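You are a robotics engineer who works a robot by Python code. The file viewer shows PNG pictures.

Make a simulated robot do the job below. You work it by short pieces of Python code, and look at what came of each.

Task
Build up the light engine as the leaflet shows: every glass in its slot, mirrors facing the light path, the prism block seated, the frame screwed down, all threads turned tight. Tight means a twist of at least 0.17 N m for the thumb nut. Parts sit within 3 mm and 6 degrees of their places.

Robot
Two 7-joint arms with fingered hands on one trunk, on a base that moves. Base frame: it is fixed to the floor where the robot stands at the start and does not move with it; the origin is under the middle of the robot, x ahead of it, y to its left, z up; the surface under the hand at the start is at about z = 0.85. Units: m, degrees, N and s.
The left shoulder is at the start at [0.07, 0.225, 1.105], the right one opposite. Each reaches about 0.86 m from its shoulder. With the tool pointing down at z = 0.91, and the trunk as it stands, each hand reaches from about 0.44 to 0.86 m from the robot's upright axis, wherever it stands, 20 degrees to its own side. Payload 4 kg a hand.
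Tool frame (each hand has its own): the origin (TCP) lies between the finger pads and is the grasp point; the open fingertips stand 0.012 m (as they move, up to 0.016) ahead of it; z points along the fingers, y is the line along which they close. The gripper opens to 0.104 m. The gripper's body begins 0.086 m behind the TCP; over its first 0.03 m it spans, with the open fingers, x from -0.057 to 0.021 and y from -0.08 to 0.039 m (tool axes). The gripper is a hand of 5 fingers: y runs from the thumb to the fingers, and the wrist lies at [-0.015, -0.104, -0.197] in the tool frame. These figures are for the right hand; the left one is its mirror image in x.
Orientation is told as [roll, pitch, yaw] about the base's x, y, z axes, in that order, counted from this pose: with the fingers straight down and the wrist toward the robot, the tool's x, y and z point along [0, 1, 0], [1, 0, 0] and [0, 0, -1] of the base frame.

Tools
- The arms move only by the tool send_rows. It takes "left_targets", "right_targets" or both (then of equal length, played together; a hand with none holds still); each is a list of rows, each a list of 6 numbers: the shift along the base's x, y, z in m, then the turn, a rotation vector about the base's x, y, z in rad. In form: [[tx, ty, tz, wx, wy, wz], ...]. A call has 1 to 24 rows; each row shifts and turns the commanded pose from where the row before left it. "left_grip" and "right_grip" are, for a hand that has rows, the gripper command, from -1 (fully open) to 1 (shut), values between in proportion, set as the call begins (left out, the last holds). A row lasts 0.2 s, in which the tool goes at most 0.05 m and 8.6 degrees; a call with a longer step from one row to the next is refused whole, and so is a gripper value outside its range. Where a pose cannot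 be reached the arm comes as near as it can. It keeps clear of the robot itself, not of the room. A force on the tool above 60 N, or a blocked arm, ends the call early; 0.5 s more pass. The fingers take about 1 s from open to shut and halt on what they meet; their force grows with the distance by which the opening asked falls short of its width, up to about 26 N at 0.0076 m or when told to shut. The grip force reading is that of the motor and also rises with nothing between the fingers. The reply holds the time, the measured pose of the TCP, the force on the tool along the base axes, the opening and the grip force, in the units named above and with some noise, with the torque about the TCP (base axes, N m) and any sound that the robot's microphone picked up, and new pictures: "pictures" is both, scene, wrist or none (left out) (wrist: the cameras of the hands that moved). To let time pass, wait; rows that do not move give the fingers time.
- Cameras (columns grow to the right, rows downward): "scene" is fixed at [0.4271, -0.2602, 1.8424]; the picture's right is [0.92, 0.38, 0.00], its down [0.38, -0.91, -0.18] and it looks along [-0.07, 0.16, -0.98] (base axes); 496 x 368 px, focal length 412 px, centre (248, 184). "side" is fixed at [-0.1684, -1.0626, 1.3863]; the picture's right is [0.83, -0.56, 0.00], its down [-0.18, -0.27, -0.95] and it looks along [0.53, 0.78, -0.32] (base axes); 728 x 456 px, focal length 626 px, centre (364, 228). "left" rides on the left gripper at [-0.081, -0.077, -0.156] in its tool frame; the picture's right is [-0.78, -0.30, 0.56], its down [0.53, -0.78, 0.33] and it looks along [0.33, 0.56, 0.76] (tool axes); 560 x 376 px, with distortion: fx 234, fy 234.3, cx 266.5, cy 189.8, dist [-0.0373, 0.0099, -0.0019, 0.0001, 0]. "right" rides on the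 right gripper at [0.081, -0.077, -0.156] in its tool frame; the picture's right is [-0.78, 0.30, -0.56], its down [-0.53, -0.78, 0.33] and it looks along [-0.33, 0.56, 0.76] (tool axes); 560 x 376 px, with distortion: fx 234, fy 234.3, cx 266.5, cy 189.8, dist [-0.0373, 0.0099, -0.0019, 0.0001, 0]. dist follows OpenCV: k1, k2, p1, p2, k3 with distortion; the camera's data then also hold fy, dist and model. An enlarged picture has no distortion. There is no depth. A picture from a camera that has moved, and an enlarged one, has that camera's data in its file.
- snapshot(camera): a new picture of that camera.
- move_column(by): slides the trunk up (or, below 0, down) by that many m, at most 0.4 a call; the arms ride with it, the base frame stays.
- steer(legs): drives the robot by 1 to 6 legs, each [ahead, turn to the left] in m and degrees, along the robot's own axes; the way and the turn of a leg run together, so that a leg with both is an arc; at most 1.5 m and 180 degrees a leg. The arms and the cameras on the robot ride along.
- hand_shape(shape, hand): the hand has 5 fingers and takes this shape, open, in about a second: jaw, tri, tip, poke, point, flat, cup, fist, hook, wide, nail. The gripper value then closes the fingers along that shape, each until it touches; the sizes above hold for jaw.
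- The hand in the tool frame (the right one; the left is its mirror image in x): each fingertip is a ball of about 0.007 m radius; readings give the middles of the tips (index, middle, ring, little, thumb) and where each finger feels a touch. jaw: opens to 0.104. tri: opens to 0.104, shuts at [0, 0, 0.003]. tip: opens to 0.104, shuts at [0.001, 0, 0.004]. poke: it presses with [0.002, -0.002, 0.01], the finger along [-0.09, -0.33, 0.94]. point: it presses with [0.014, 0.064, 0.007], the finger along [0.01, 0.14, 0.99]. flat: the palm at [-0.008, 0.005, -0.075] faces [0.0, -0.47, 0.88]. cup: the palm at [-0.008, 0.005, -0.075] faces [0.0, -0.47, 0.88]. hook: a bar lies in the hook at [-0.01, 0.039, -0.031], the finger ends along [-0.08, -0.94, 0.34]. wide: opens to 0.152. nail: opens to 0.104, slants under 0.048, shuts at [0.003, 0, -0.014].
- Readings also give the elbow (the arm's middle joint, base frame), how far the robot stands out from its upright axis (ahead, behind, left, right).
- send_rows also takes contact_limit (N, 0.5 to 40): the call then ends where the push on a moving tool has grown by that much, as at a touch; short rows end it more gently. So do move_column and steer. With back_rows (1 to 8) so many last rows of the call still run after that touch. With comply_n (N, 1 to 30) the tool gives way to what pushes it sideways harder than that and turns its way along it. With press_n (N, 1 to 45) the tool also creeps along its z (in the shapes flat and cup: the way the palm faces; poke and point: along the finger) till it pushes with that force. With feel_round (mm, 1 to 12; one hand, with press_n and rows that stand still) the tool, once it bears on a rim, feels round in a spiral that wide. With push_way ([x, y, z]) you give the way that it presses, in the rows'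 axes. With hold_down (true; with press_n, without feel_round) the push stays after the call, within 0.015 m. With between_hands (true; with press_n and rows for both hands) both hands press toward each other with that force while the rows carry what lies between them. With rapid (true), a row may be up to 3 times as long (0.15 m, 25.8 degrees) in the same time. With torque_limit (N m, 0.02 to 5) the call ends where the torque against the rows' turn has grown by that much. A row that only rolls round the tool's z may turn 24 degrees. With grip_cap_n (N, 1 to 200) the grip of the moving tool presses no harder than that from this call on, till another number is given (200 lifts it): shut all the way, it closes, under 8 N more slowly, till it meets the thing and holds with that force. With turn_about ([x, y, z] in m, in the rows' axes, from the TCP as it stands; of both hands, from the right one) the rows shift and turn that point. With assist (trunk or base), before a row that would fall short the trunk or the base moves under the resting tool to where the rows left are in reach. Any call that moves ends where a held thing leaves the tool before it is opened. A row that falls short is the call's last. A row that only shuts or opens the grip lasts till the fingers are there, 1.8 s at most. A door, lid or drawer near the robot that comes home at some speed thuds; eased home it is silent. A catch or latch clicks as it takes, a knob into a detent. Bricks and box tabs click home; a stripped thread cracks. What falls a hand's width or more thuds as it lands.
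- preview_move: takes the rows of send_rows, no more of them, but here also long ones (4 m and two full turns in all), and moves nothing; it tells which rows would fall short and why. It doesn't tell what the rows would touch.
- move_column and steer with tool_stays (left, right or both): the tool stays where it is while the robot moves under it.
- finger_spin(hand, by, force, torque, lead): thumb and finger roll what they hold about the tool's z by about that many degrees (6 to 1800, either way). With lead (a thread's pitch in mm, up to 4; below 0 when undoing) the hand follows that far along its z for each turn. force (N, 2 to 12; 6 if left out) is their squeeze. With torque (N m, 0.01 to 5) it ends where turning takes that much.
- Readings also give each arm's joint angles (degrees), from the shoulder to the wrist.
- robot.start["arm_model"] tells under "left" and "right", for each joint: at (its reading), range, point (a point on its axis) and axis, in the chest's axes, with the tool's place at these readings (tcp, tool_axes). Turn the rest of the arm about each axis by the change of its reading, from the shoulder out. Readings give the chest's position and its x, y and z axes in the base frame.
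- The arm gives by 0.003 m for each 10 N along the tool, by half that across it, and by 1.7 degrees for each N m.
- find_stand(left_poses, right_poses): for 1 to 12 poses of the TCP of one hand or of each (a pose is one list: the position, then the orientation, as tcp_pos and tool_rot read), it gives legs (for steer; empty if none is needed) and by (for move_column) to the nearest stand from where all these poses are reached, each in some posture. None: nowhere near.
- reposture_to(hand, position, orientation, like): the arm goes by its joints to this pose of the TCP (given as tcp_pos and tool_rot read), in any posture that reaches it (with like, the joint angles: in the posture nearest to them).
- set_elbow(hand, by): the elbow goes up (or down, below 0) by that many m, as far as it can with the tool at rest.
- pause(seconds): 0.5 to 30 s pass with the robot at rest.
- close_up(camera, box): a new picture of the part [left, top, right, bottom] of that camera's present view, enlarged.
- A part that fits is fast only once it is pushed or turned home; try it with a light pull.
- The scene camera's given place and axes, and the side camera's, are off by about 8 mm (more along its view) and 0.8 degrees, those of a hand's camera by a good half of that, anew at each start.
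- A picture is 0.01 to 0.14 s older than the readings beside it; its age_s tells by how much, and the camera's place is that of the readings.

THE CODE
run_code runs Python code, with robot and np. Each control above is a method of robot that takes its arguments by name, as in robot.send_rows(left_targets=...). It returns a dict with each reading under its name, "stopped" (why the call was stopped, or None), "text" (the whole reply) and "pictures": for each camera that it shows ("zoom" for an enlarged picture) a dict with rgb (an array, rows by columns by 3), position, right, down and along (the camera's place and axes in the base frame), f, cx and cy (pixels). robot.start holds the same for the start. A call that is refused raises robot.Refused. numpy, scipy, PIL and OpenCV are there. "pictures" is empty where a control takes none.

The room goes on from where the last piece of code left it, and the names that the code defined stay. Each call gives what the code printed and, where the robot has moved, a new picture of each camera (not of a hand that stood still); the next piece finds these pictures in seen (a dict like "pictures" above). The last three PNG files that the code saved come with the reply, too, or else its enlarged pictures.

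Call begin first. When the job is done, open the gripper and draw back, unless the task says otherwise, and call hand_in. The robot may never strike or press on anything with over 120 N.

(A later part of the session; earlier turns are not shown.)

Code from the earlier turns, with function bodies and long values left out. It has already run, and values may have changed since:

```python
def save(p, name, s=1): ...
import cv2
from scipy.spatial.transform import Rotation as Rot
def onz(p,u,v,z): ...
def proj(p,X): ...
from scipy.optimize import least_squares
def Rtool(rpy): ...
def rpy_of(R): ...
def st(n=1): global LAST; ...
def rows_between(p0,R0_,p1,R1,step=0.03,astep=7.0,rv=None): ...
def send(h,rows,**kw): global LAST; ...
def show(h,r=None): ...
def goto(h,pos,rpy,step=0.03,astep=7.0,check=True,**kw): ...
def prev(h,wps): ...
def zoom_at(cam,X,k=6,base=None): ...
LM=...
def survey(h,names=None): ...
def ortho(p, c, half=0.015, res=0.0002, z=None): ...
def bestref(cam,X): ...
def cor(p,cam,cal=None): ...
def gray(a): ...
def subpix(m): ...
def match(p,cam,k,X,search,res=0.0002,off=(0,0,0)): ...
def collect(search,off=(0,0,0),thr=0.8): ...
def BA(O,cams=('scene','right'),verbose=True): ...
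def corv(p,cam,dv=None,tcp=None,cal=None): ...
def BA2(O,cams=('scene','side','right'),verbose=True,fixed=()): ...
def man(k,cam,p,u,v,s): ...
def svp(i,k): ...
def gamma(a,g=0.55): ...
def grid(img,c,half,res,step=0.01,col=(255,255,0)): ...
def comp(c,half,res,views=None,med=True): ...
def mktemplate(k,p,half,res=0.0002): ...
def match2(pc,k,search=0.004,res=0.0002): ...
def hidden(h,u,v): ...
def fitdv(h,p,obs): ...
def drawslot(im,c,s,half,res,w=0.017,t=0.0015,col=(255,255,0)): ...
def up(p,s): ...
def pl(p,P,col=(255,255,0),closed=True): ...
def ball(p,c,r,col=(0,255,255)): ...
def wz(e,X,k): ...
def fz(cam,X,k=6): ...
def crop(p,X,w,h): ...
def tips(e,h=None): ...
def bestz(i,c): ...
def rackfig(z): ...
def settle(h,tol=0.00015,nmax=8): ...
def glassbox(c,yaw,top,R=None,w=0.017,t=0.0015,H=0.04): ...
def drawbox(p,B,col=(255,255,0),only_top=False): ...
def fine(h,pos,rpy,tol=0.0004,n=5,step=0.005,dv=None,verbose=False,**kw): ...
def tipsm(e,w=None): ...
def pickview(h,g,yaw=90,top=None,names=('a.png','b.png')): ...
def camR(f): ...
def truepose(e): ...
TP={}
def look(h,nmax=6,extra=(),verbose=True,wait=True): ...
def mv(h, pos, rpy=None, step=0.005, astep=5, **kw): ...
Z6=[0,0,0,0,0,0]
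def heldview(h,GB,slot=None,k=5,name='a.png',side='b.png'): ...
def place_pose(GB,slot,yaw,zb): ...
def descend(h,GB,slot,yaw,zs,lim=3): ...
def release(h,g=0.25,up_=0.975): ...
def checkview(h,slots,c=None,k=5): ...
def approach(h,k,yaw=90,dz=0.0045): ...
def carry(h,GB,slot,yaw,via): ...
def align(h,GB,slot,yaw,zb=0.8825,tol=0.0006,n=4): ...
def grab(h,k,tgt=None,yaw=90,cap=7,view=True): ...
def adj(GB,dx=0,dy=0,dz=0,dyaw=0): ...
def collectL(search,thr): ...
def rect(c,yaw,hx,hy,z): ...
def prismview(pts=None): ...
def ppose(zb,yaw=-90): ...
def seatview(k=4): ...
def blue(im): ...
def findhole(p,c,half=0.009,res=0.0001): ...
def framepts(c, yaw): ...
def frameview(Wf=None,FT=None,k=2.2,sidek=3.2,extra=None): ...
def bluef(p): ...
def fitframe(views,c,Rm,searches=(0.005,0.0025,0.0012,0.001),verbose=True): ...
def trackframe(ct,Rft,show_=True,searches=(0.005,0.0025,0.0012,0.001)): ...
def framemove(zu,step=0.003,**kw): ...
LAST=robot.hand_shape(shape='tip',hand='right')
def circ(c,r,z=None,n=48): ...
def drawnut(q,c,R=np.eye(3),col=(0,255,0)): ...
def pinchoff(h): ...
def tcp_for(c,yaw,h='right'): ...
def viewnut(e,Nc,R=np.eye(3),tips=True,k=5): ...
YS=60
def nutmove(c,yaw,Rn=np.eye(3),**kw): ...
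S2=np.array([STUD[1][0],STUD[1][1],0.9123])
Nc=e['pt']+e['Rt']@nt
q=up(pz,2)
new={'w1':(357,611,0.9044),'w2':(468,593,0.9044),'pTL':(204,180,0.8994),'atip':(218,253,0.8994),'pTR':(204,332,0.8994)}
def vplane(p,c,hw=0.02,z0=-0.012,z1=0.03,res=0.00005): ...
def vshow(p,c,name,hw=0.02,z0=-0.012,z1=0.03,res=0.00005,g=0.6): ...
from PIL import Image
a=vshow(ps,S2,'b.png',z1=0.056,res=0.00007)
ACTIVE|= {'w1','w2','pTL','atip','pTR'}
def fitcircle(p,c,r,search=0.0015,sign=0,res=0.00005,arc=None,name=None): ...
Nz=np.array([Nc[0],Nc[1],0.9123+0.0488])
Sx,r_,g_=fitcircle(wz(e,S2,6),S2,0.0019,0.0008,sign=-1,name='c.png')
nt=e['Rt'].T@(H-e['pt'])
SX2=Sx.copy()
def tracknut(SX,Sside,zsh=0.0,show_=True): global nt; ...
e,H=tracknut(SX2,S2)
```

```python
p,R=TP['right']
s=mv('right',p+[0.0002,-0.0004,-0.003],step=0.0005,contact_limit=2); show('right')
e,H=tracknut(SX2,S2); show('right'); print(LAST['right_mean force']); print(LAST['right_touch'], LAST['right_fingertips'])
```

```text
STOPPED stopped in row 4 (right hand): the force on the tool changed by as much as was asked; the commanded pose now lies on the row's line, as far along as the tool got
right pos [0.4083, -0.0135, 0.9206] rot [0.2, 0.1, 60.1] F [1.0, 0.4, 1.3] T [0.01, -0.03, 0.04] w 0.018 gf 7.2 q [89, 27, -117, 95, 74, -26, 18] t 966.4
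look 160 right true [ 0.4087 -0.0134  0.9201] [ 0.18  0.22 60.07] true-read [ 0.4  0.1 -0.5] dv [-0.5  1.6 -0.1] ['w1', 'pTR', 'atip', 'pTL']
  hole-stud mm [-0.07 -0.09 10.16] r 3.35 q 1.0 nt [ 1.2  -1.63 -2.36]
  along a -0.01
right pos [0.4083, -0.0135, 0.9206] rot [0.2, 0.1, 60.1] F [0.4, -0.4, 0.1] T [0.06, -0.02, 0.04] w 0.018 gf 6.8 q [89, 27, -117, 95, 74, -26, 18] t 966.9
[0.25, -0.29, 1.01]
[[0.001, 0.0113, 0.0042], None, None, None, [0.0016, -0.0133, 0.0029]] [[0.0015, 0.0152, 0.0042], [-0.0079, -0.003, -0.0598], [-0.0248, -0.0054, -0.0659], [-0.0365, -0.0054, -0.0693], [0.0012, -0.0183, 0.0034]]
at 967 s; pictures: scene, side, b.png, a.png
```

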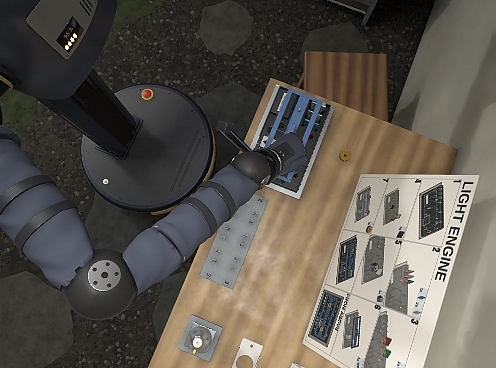

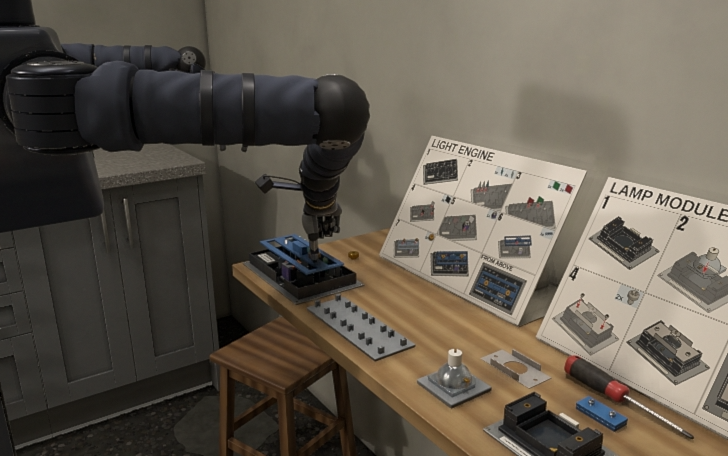

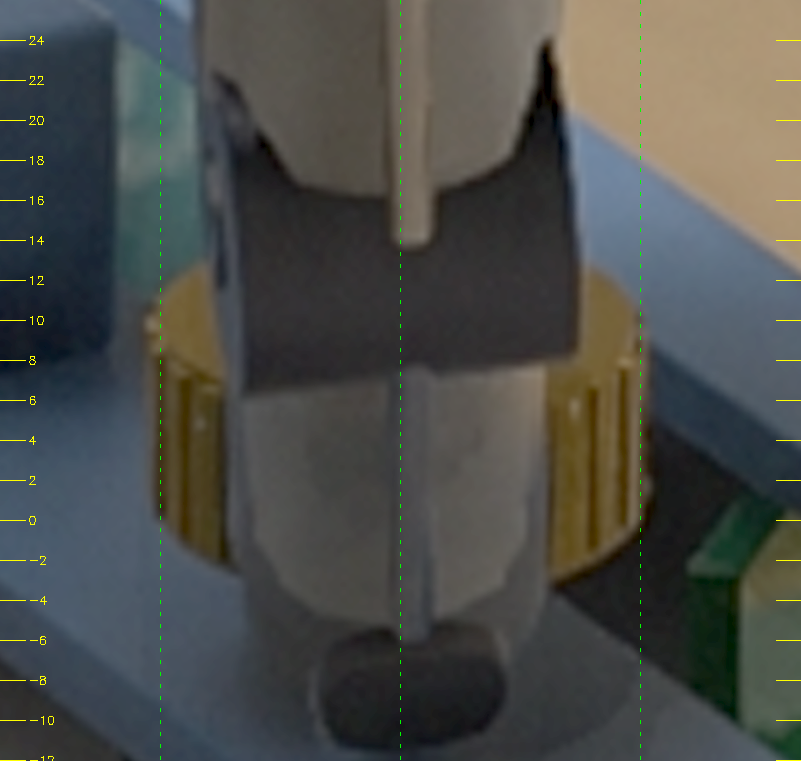

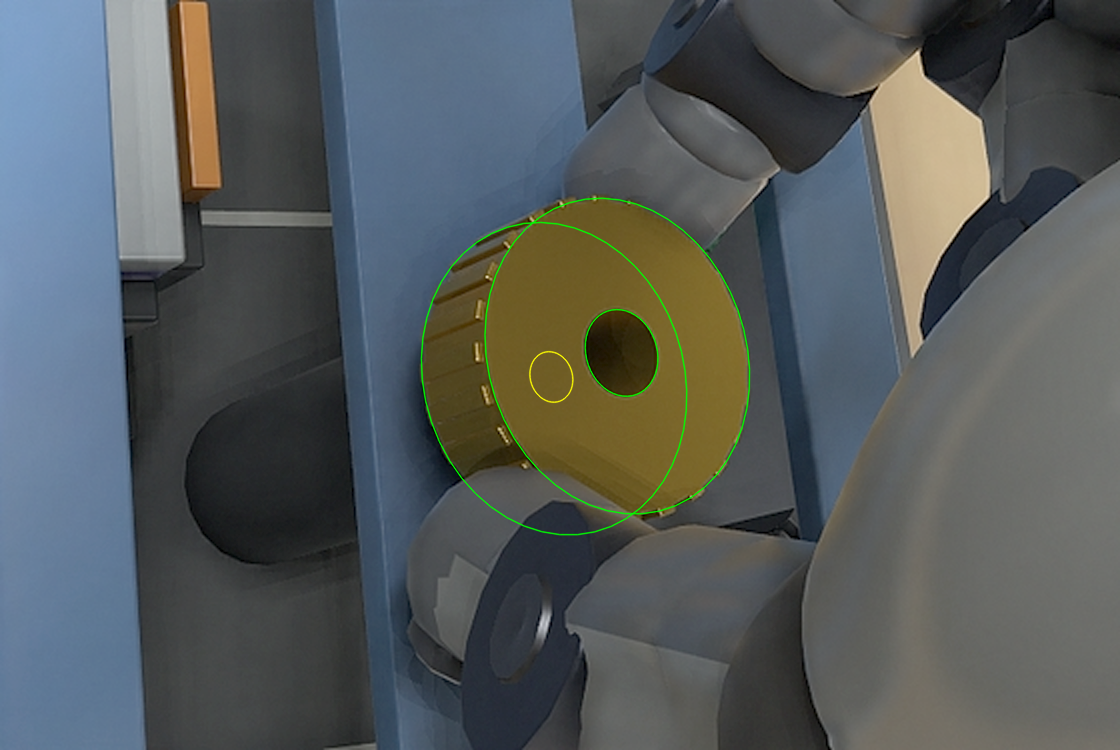

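```python
LAST=robot.finger_spin(hand='right',by=360,force=6,torque=0.12,lead=1.0)
print(LAST['stopped']); print([l for l in LAST['text'].split('\n') if not l.startswith(('left','chest','stands','robot x','trunk'))])
e,H=tracknut(SX2,S2); show('right'); print(LAST['right_mean force'])
```

```text
None
['time: 985.5', 'right_tcp_pos: [0.4097, -0.0151, 0.919]', 'right_tool_rot: [0.2, 0.2, 60.1]', 'right_ft_force: [0.5, -0.1, -0.6]', 'right_wrist_torque: [-0.03, -0.03, 0.01]', 'right_grip_width: 0.0272', 'right_finger_force: 0.1', 'right_shape: tip', 'right_fingertips: [[0.0052, 0.019, 0.0031], [-0.0085, -0.003, -0.0513], [-0.0248, -0.0061, -0.0586], [-0.0362, -0.0071, -0.0647], [-0.0047, -0.022, 0.0033]]', 'right_joint angles: [88.5, 27.2, -117.2, 94.8, 74.2, -26.3, 17.7]', 'right_elbow: [0.2571, -0.3614, 1.2581]', 'fingers rolled: 361.0', 'strokes: 9']
look 161 right true [ 0.4089 -0.013   0.9191] [ 0.27  0.19 60.08] true-read [-0.7  2.   0.2] dv [-0.2  0.6 -0.7] ['w1', 'pTR', 'atip', 'pTL']
  hole-stud mm [-0.27 -0.16  9.16] r 3.34 q 1.0 nt [ 1.31 -2.22 -2.35]
  along a -0.16
right pos [0.4096, -0.015, 0.9189] rot [0.2, 0.2, 60.1] F [-0.7, 0.6, 0.6] T [0.03, 0.02, 0.02] w 0.0291 gf 0.0 q [88, 27, -117, 95, 74, -26, 18] t 986.0
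[-0.07, -0.41, -0.03]
at 986 s; pictures: scene, right, side, b.png, a.png
```

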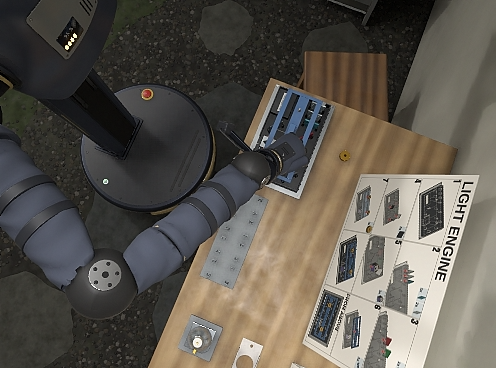

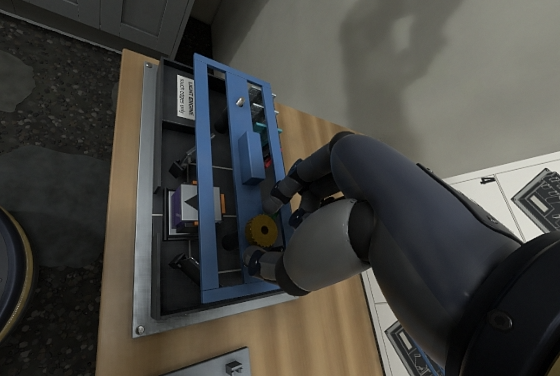

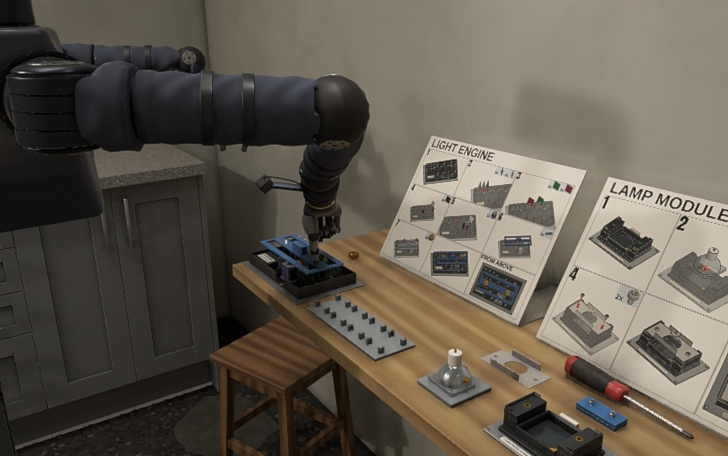

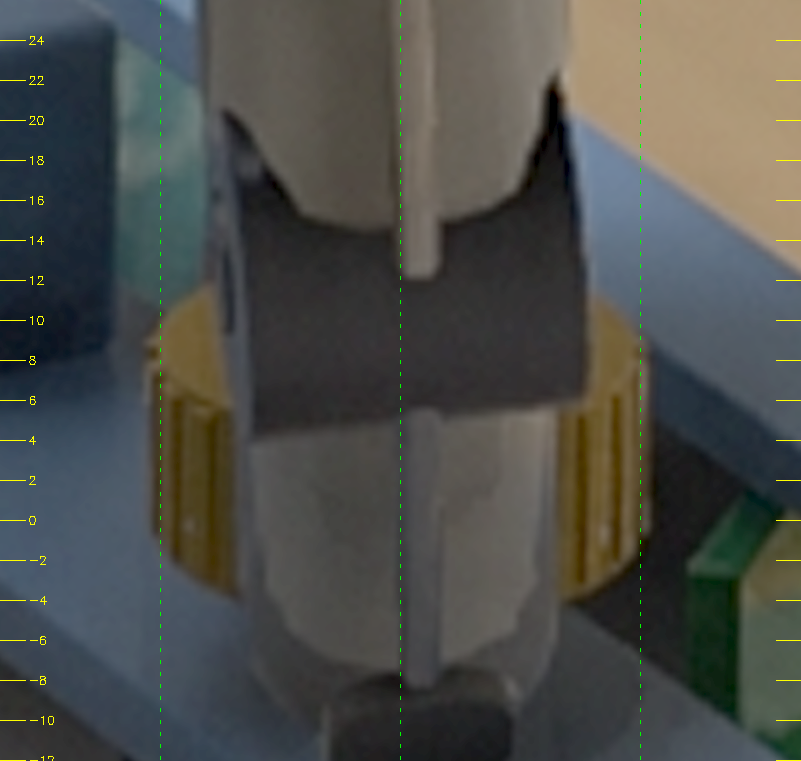

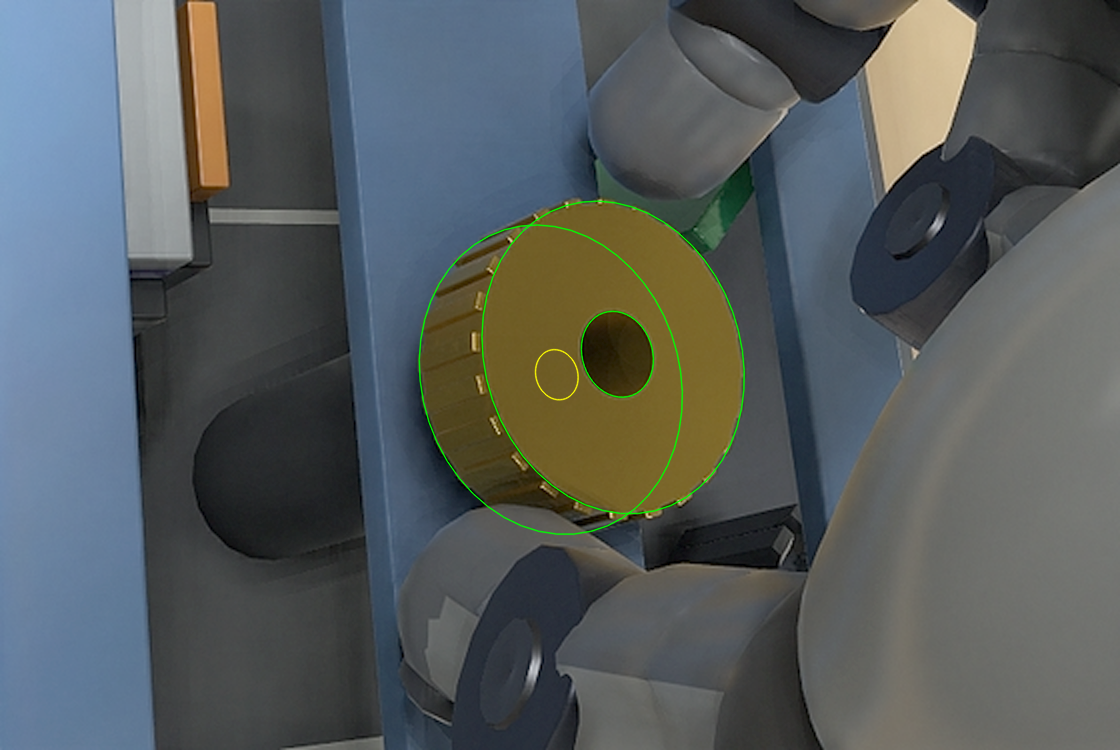

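```python
def spin(by,force=6,torque=0.12,lead=1.25,h='right'):
    global LAST
    kw=dict(hand=h,by=by,force=force,torque=torque)
    if lead: kw['lead']=lead
    LAST=robot.finger_spin(**kw)
    print('stopped:',LAST['stopped']); print([l for l in LAST['text'].split('\n') if not l.startswith(('left','chest','stands','robot x','trunk','right_joint','right_elbow','right_shape'))])
spin(1000,6,0.10,1.25)
e,H=tracknut(SX2,S2); show('right'); print(LAST['right_mean force'])
```

```text
stopped: the wrist has no room to roll
['time: 1031.4', 'right_tcp_pos: [0.4088, -0.0125, 0.9154]', 'right_tool_rot: [0.3, -0.1, 60.1]', 'right_ft_force: [0.3, 1.9, 4.1]', 'right_mean force: [0.23, 1.36, 4.1]', 'right_wrist_torque: [0.07, -0.02, -0.04]', 'right_grip_width: 0.0195', 'right_finger_force: 8.2', 'right_fingertips: [[0.0003, 0.0139, 0.0038], [-0.0095, -0.0019, -0.059], [-0.025, -0.0053, -0.0648], [-0.0372, -0.0055, -0.0708], [-0.0003, -0.021, 0.0035]]', 'right_touch: [[0.0005, 0.011, 0.0075], -, -, -, [0.0004, -0.0158, 0.003]]', 'fingers rolled: 843.0', 'strokes: 19', 'stopped: the wrist has no room to roll']
look 162 right true [ 0.4087 -0.0113  0.9155] [ 0.19 -0.01 59.91] true-read [-0.   1.1 -0. ] dv [-0.6  0.2  0.6] ['w1', 'pTR', 'atip', 'pTL', 'label']
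  hole-stud mm [ 0.31 -0.06  5.55] r 3.36 q 1.0 nt [-0.18 -3.13 -2.36]
  along a 0.3
right pos [0.4087, -0.0124, 0.9155] rot [0.3, 0.0, 60.0] F [1.2, 1.0, 1.3] T [0.07, -0.02, -0.02] w 0.0195 gf 5.6 q [88, 27, -117, 95, 73, -26, 18] t 1031.9
[-0.31, 0.81, 2.81]
at 1032 s; pictures: scene, right, side, b.png, a.png
```

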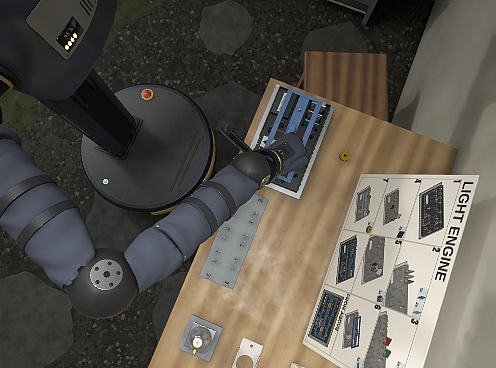

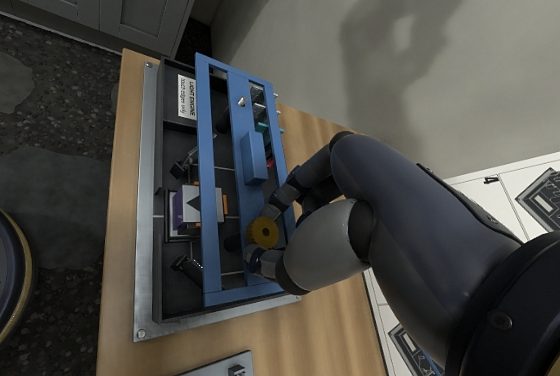

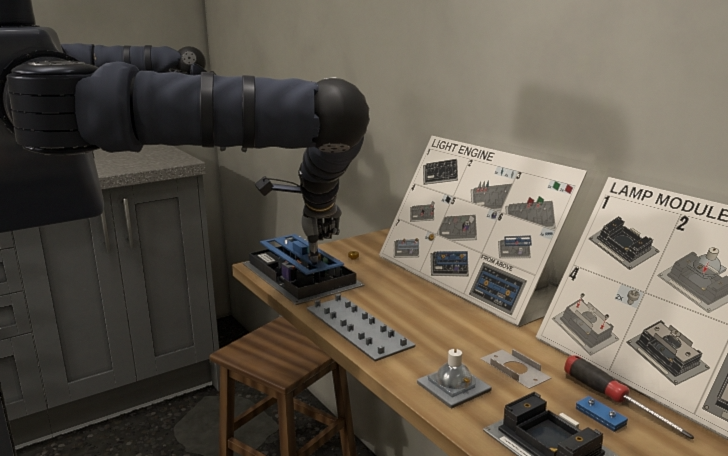

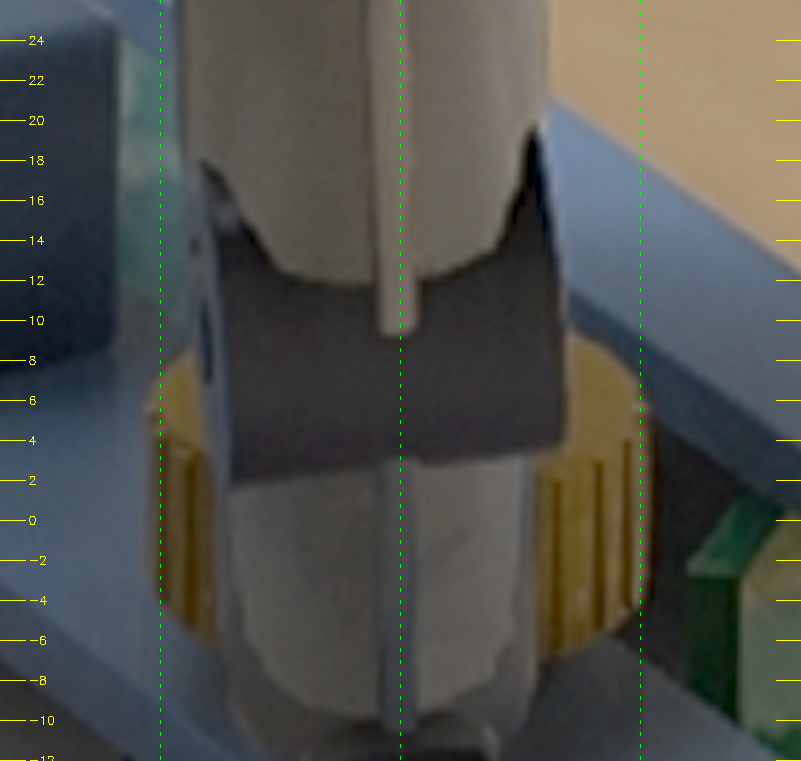

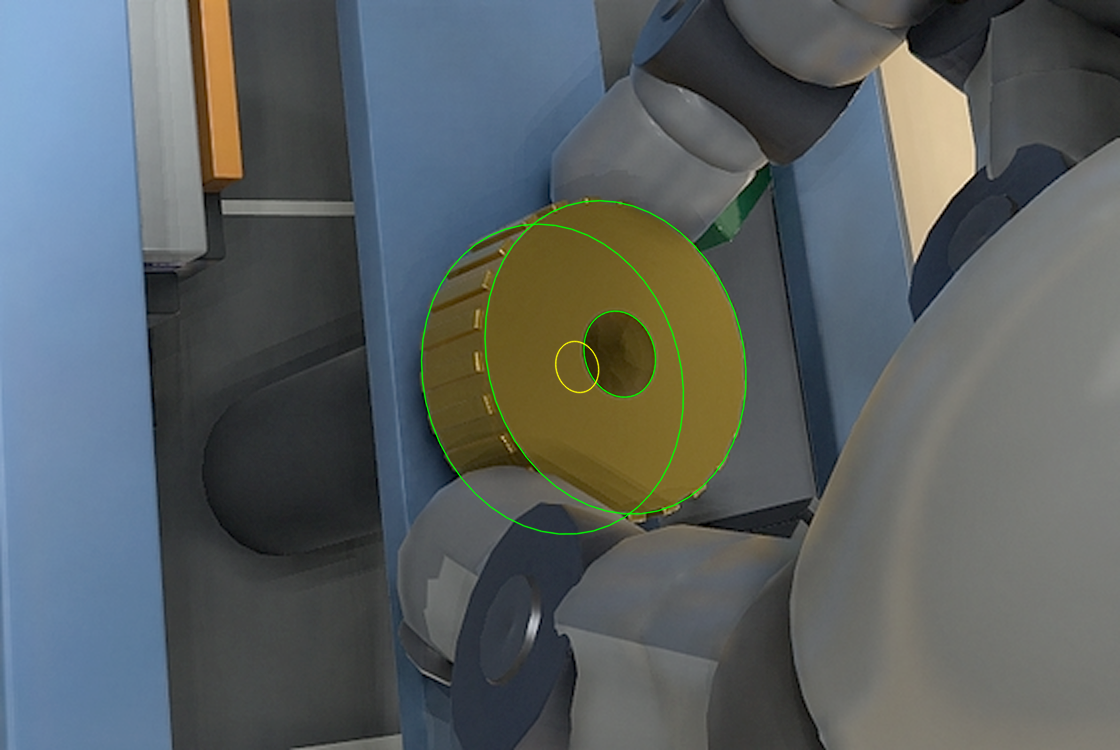

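```python
send('right',[Z6]*4,grip=0.38)
e=look('right'); show('right')
NT=0.9123+0.0057   # nut top when down
def ft(n=8,h='right'):
    rs=st(n); F=np.array([r[h+'_mean force'] for r in rs]); T=np.array([r[h+'_wrist_torque'] for r in rs])
    return F.mean(0),T.mean(0),T.std(0)/np.sqrt(n)
G=np.array([SX2[0],SX2[1],NT-0.0032])
def tcp_nut(G,yaw): return np.array(G)-Rtool([0,0,yaw])@np.array([0.0011,-0.0014,0.0017])
mv('right',tcp_nut(G,YS),[0,0,YS],step=0.002)
e=look('right')
print('nut axis in tool',np.round(e['Rt'].T@(G-e['pt'])*1000,2))
F0,T0,sd=ft(12); print(F0,T0,sd)
Nz=np.array([SX2[0],SX2[1],NT])
H,r_,g_=fitcircle(wz(e,Nz,6),Nz,0.0033,sign=1); print((H-SX2)*1000)
vshow(fz('side',S2),S2,'b.png',z0=-0.018,z1=0.02)
q=up(wz(e,H-[0,0,0.008],5),2); q['rgb']=gamma(q['rgb'],0.7); save(q,'a.png')
```

```text
look 163 right true [ 0.4089 -0.0113  0.9153] [ 0.13  0.05 59.94] true-read [-0.1  1.   0.1] dv [-0.7  0.2  0.7] ['w1', 'pTR', 'atip', 'pTL', 'label']
right pos [0.409, -0.0123, 0.9152] rot [0.2, 0.0, 60.1] F [0.8, -0.2, 1.0] T [-0.03, -0.02, -0.08] w 0.033 gf 0.0 q [88, 27, -117, 94, 73, -26, 18] t 1034.2
look 164 right true [ 0.4083 -0.0136  0.9165] [ 0.13  0.05 59.9 ] true-read [-0.   1.   0.4] dv [-0.2  0.4  0.5] ['w1', 'pTR', 'atip', 'pTL', 'label']
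nut axis in tool [ 0.91 -1.06  1.74]
[-0.0433 -0.0492  0.0683] [0.0017 0.005  0.0067] [0.0066 0.007  0.0058]
[ 0.087  -0.0859  5.7   ]
at 1042 s; pictures: scene, right, side, b.png, a.png
```

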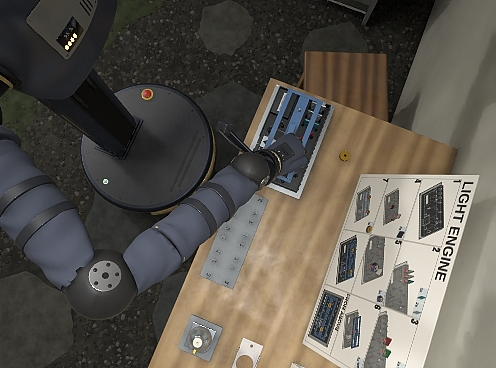

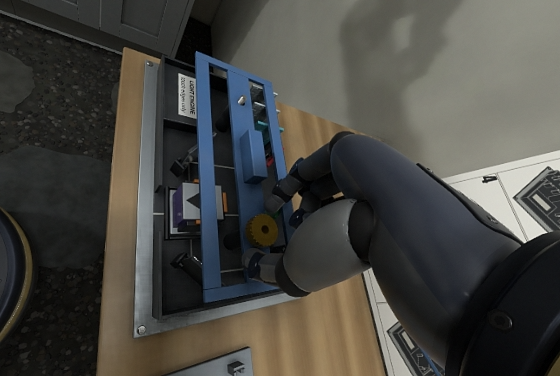

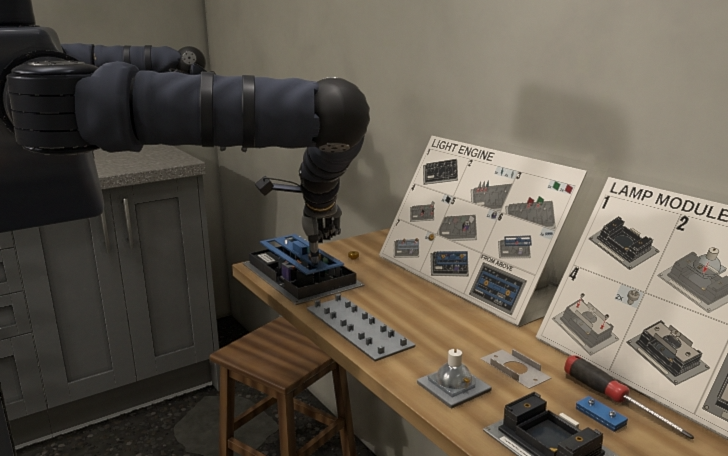

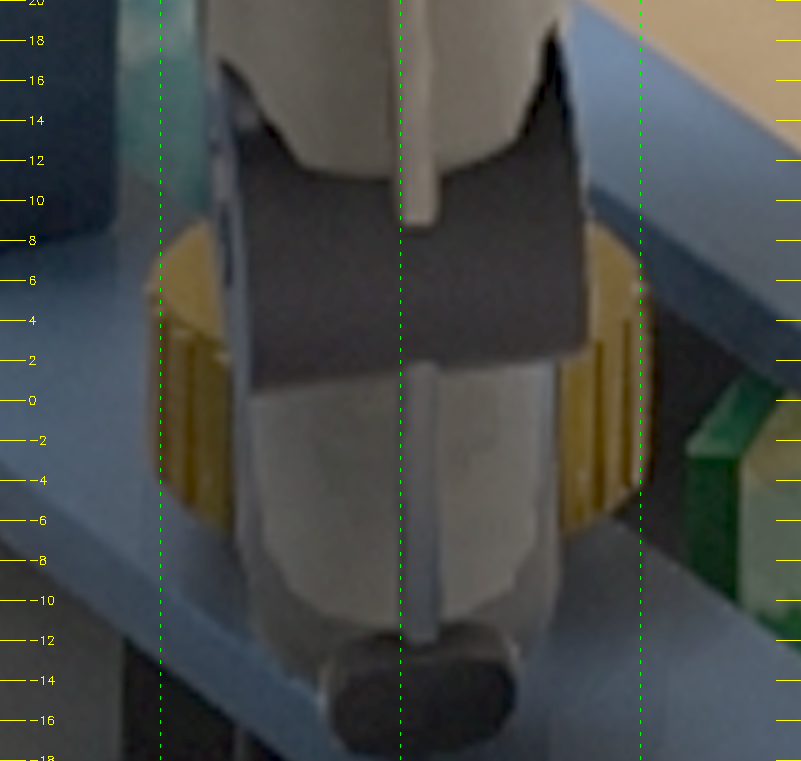

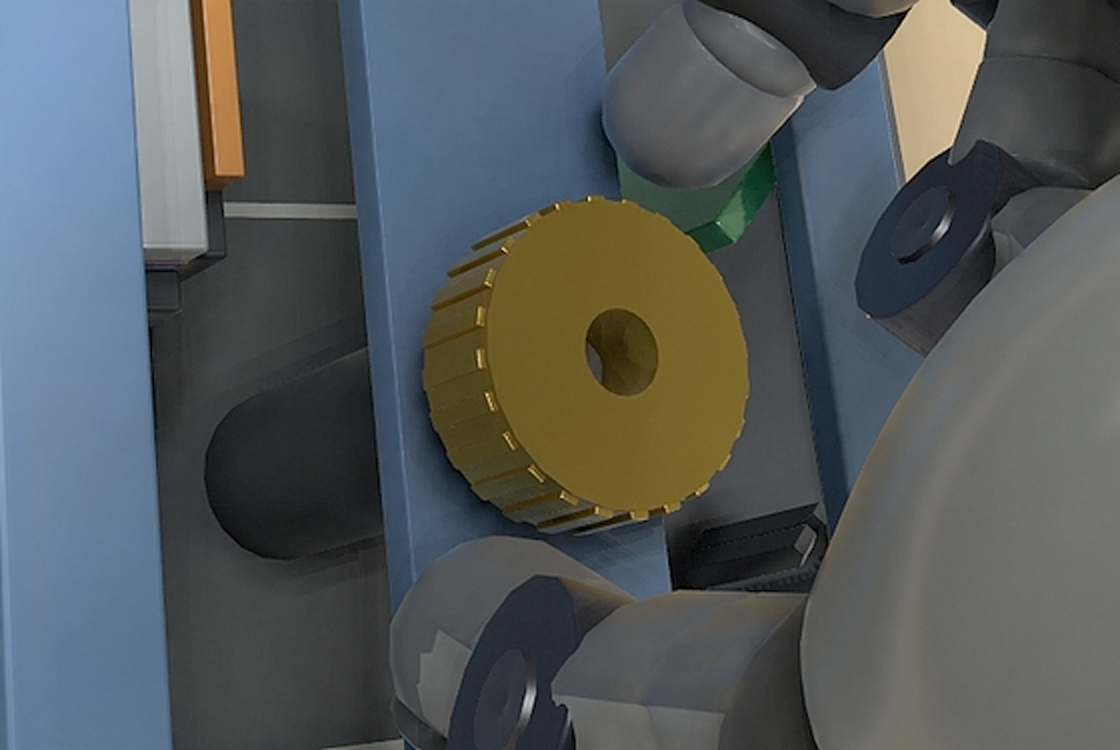

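```python
from scipy.ndimage import map_coordinates as mc
def ribphase(e,H,n=24,dbg=False):
    p=wz(e,H,6); d=p['position']-H; a0=np.arctan2(d[1],d[0])
    t=a0+np.radians(np.arange(-45,45,0.25))
    prof=0
    for r in (0.0121,0.01225,0.0124):
        P=np.c_[H[0]+r*np.cos(t),H[1]+r*np.sin(t),np.full(len(t),H[2]-0.0004)]
        uv=proj(p,P); prof=prof+mc(p['rgb'][...,0].astype(float),[uv[:,1],uv[:,0]],order=1)
    prof=prof-np.polyval(np.polyfit(t-a0,prof,2),t-a0); w=np.hanning(len(t))
    if dbg: print({k:int(abs((prof*w*np.exp(1j*k*t)).sum())) for k in range(18,32,2)})
    return np.degrees(np.angle((prof*w*np.exp(1j*n*t)).sum()))/n
print(ribphase(e,H,dbg=True))
send('right',[Z6]*8,grip=1,grip_cap_n=22)
F,T,sd=ft(6); show('right'); print(F,T, LAST['right_touch'])
e=look('right'); print('rib',ribphase(e,H))
def axis_torque(F,T,e,SX):
    r=np.array([e['pt'][0]-SX[0],e['pt'][1]-SX[1],0]); return (T+np.cross(r,F))[2]
def turn(deg,SX,step=2.0,**kw):
    p,R=TP['right']; n=max(1,int(np.ceil(abs(deg)/step))); Rz=Rot.from_euler('z',-deg/n,degrees=True); rows=[]
    c=np.array([SX[0],SX[1],p[2]])
    for i in range(n):
        p1=c+Rz.apply(p-c); rows.append(list(p1-p)+list(Rz.as_rotvec())); p=p1
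    return send('right',rows,**kw)
for i in range(3):
    r=turn(3,SX2,1.5,torque_limit=0.2)
    F,T,sd=ft(6); e=look('right',verbose=False)
    print('yaw',round(rpy_of(e['Rt'])[2],2),'Tz',round(axis_torque(F,T,e,SX2),3),'F',np.round(F,1),'rib',round(ribphase(e,H),2),'w',LAST['right_grip_width'],'gf',LAST['right_finger_force'],LAST['right_touch'][0],LAST['right_touch'][4])
    if axis_torque(F,T,e,SX2)>0.2: break
```

```text
{18: 2096, 20: 5399, 22: 9173, 24: 11165, 26: 10048, 28: 6578, 30: 2884}
0.042104825224543084
right pos [0.4103, -0.0152, 0.9152] rot [0.2, 0.0, 60.0] F [2.3, -1.0, -0.5] T [0.03, 0.0, 0.0] w 0.0163 gf 22.9 q [88, 28, -117, 95, 74, -26, 18] t 1047.2
[ 2.2667 -1.4667  0.1067] [ 0.0217 -0.0067  0.005 ] [[0.0006, 0.0107, 0.004], None, None, None, [0.001, -0.0126, 0.0037]]
look 165 right true [ 0.4093 -0.0143  0.9166] [ 0.09 -0.08 60.03] true-read [-1.   0.9  1.4] dv [-1.4  0.2 -0.1] ['w1', 'pTR', 'atip', 'pTL']
rib 0.12530427440391245
yaw 57.18 Tz 0.04 F [ 1.7 -1.3  0.2] rib 0.35 w 0.0159 gf 22.1 [0.0011, 0.0102, 0.0036] [0.0009, -0.013, 0.0032]
yaw 54.07 Tz 0.091 F [ 2.6 -0.9  0.1] rib -0.23 w 0.0159 gf 22.0 [0.0014, 0.0114, 0.0045] [0.0024, -0.0112, 0.0034]
yaw 51.05 Tz 0.041 F [-1.3 -0.7  0. ] rib 0.25 w 0.0159 gf 22.0 [0.0009, 0.0117, 0.004] [-0.0001, -0.0132, 0.0032]
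at 1061 s; pictures: scene, right, side, 1864_zoom.png, 1865_zoom.png, 1866_zoom.png
```

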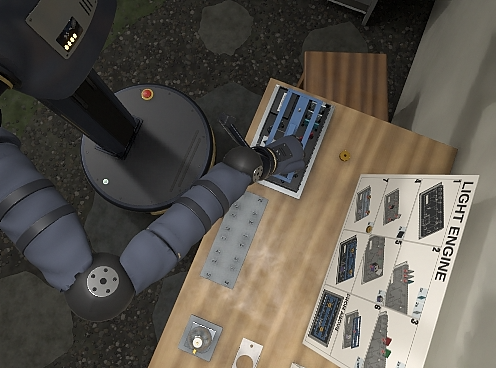

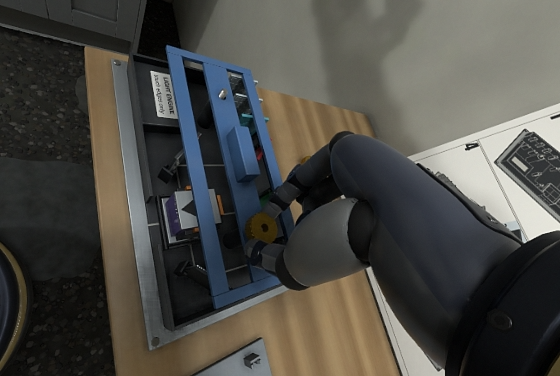

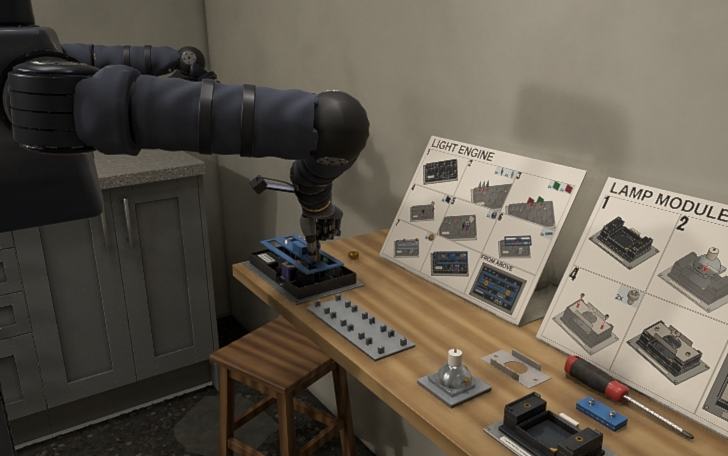

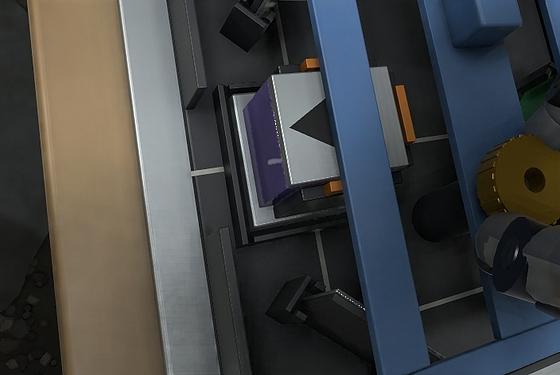

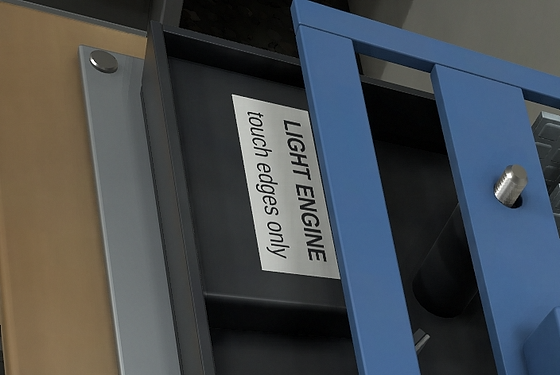

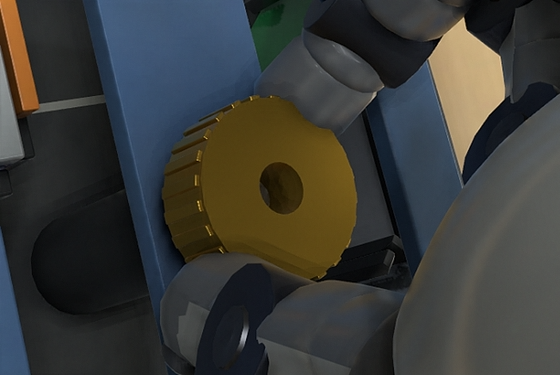

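```python
def tstep(deg,SX,H,step=2.0,lim=0.17):
    r=turn(deg,SX,step,torque_limit=lim); T1=r['right_wrist_torque'][2]; stp=r['stopped']
    rs=st(4); F=np.mean([x['right_mean force'] for x in rs],0); Ts=[x['right_wrist_torque'][2] for x in rs]
    e=look('right',verbose=False)
    print('yaw',round(rpy_of(e['Rt'])[2],2),'T end',T1,'then',Ts,'F',np.round(F,1),'rib',round(ribphase(e,H),2),'w',LAST['right_grip_width'],'gf',LAST['right_finger_force'],'tips',LAST['right_fingertips'][0],LAST['right_fingertips'][4],'touch',LAST['right_touch'][0],LAST['right_touch'][4], [l for l in r['text'].split('\n') if 'sound' in l or 'hear' in l])
    return e,stp,max(T1,np.mean(Ts))
for i in range(2):
    e,stp,Tm=tstep(8,SX2,H,2.0,0.17)
    if stp or Tm>0.2: break
q=up(wz(e,H-[0,0,0.008],5),2); q['rgb']=gamma(q['rgb'],0.7); save(q,'a.png')
```

```text
yaw 43.26 T end 0.04 then [0.07, 0.06, 0.09, 0.07] F [-2.9  0.6  0.1] rib 0.72 w 0.0159 gf 21.6 tips [-0.0007, 0.0149, 0.0048] [-0.0008, -0.0175, 0.0032] touch [0.0, 0.0116, 0.0039] [-0.0009, -0.0134, 0.0031] []
yaw 35.15 T end 0.12 then [0.16, 0.13, 0.15, 0.19] F [-1.5 -0.7  0. ] rib -6.93 w 0.0152 gf 21.7 tips [-0.0001, 0.0143, 0.004] [-0.0005, -0.0173, 0.003] touch [-0.0004, 0.0126, 0.0034] [0.0001, -0.0133, 0.003] []
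at 1068 s; pictures: scene, right, side, a.png
```

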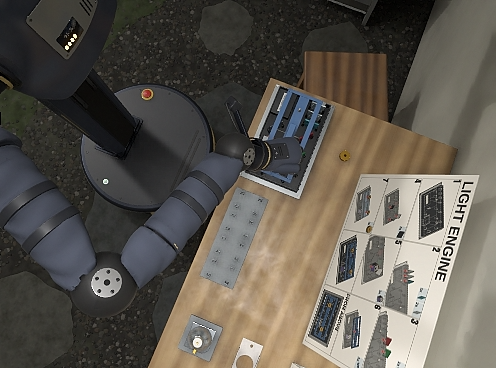

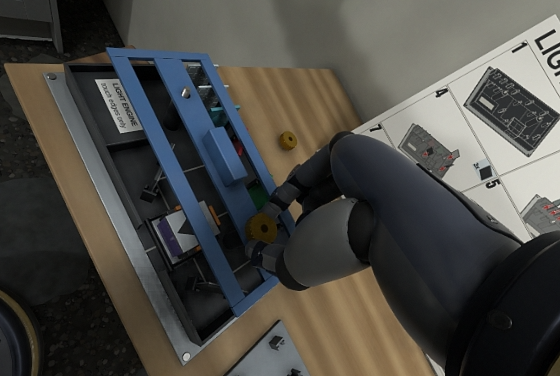

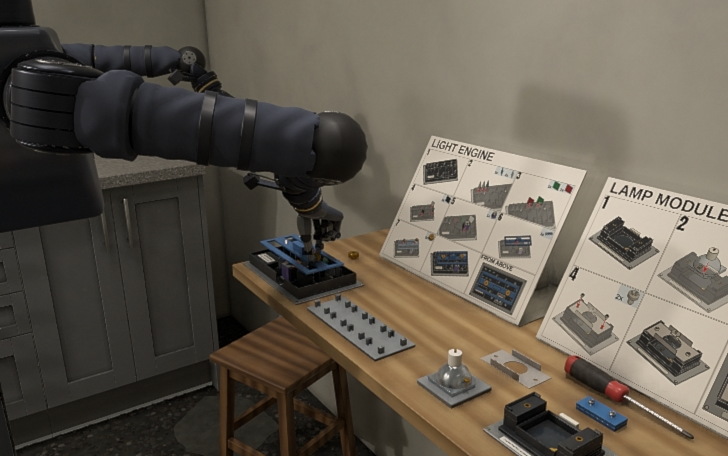

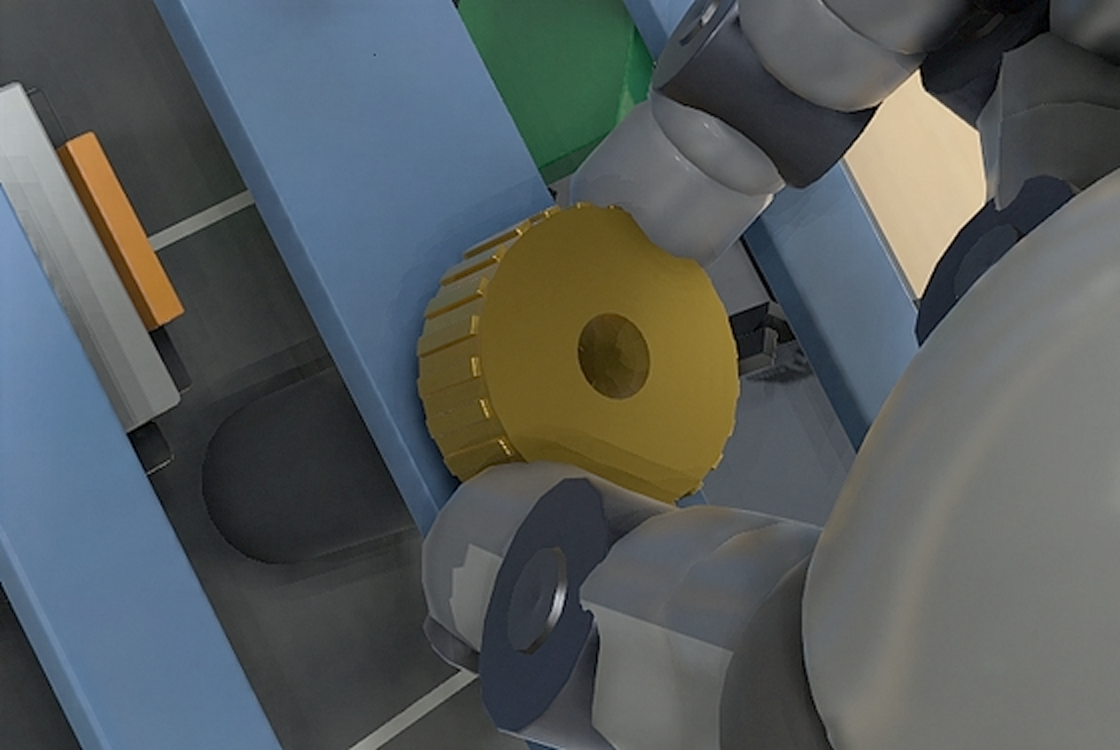

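```python
for i in range(5):
    e,stp,Tm=tstep(4,SX2,H,2.0,0.12)
    if stp or Tm>0.23: break
F,T,sd=ft(10); print(F,T,sd,'axis torque',axis_torque(F,T,e,SX2))
q=up(wz(e,H-[0,0,0.008],5),2); q['rgb']=gamma(q['rgb'],0.7); save(q,'a.png')
vshow(fz('side',S2),S2,'b.png',z0=-0.018,z1=0.02)
```

```text
yaw 31.23 T end 0.16 then [0.18, 0.19, 0.14, 0.15] F [-0.4 -1.3  0.1] rib 4.68 w 0.0152 gf 22.0 tips [-0.0001, 0.0143, 0.004] [-0.0005, -0.0173, 0.003] touch [0.0003, 0.0114, 0.0034] [0.0005, -0.013, 0.0031] []
yaw 27.14 T end 0.19 then [0.15, 0.19, 0.17, 0.14] F [-2.2 -2.   0.5] rib 1.71 w 0.0152 gf 21.6 tips [-0.0001, 0.0143, 0.004] [-0.0005, -0.0173, 0.003] touch [-0.0005, 0.0112, 0.0041] [0.0, -0.0125, 0.0029] []
yaw 23.48 T end 0.18 then [0.18, 0.14, 0.13, 0.14] F [-0.8 -1.7 -0. ] rib -0.56 w 0.0155 gf 22.1 tips [0.0012, 0.0166, 0.0037] [0.0001, -0.0169, 0.0027] touch [0.001, 0.0115, 0.0043] [0.0012, -0.0111, 0.0035] []
yaw 19.45 T end 0.18 then [0.22, 0.19, 0.1, 0.18] F [-0.2 -2.6  0.2] rib 7.26 w 0.0161 gf 22.2 tips [-0.0005, 0.0154, 0.0042] [0.0022, -0.0167, 0.0039] touch [-0.0011, 0.0119, 0.0038] [0.0019, -0.0124, 0.0037] []
yaw 15.41 T end 0.12 then [0.17, 0.18, 0.17, 0.2] F [ 0.  -1.5  0.2] rib 5.63 w 0.0168 gf 21.9 tips [-0.0004, 0.0156, 0.0038] [0.0004, -0.0168, 0.0029] touch [0.0002, 0.0115, 0.0042] [0.001, -0.0123, 0.0041] []
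[-0.406 -1.125 -0.157] [ 0.011 -0.028  0.137] [0.0048 0.009  0.0172] axis torque 0.13621504178560453
at 1090 s; pictures: scene, right, side, a.png, b.png
```

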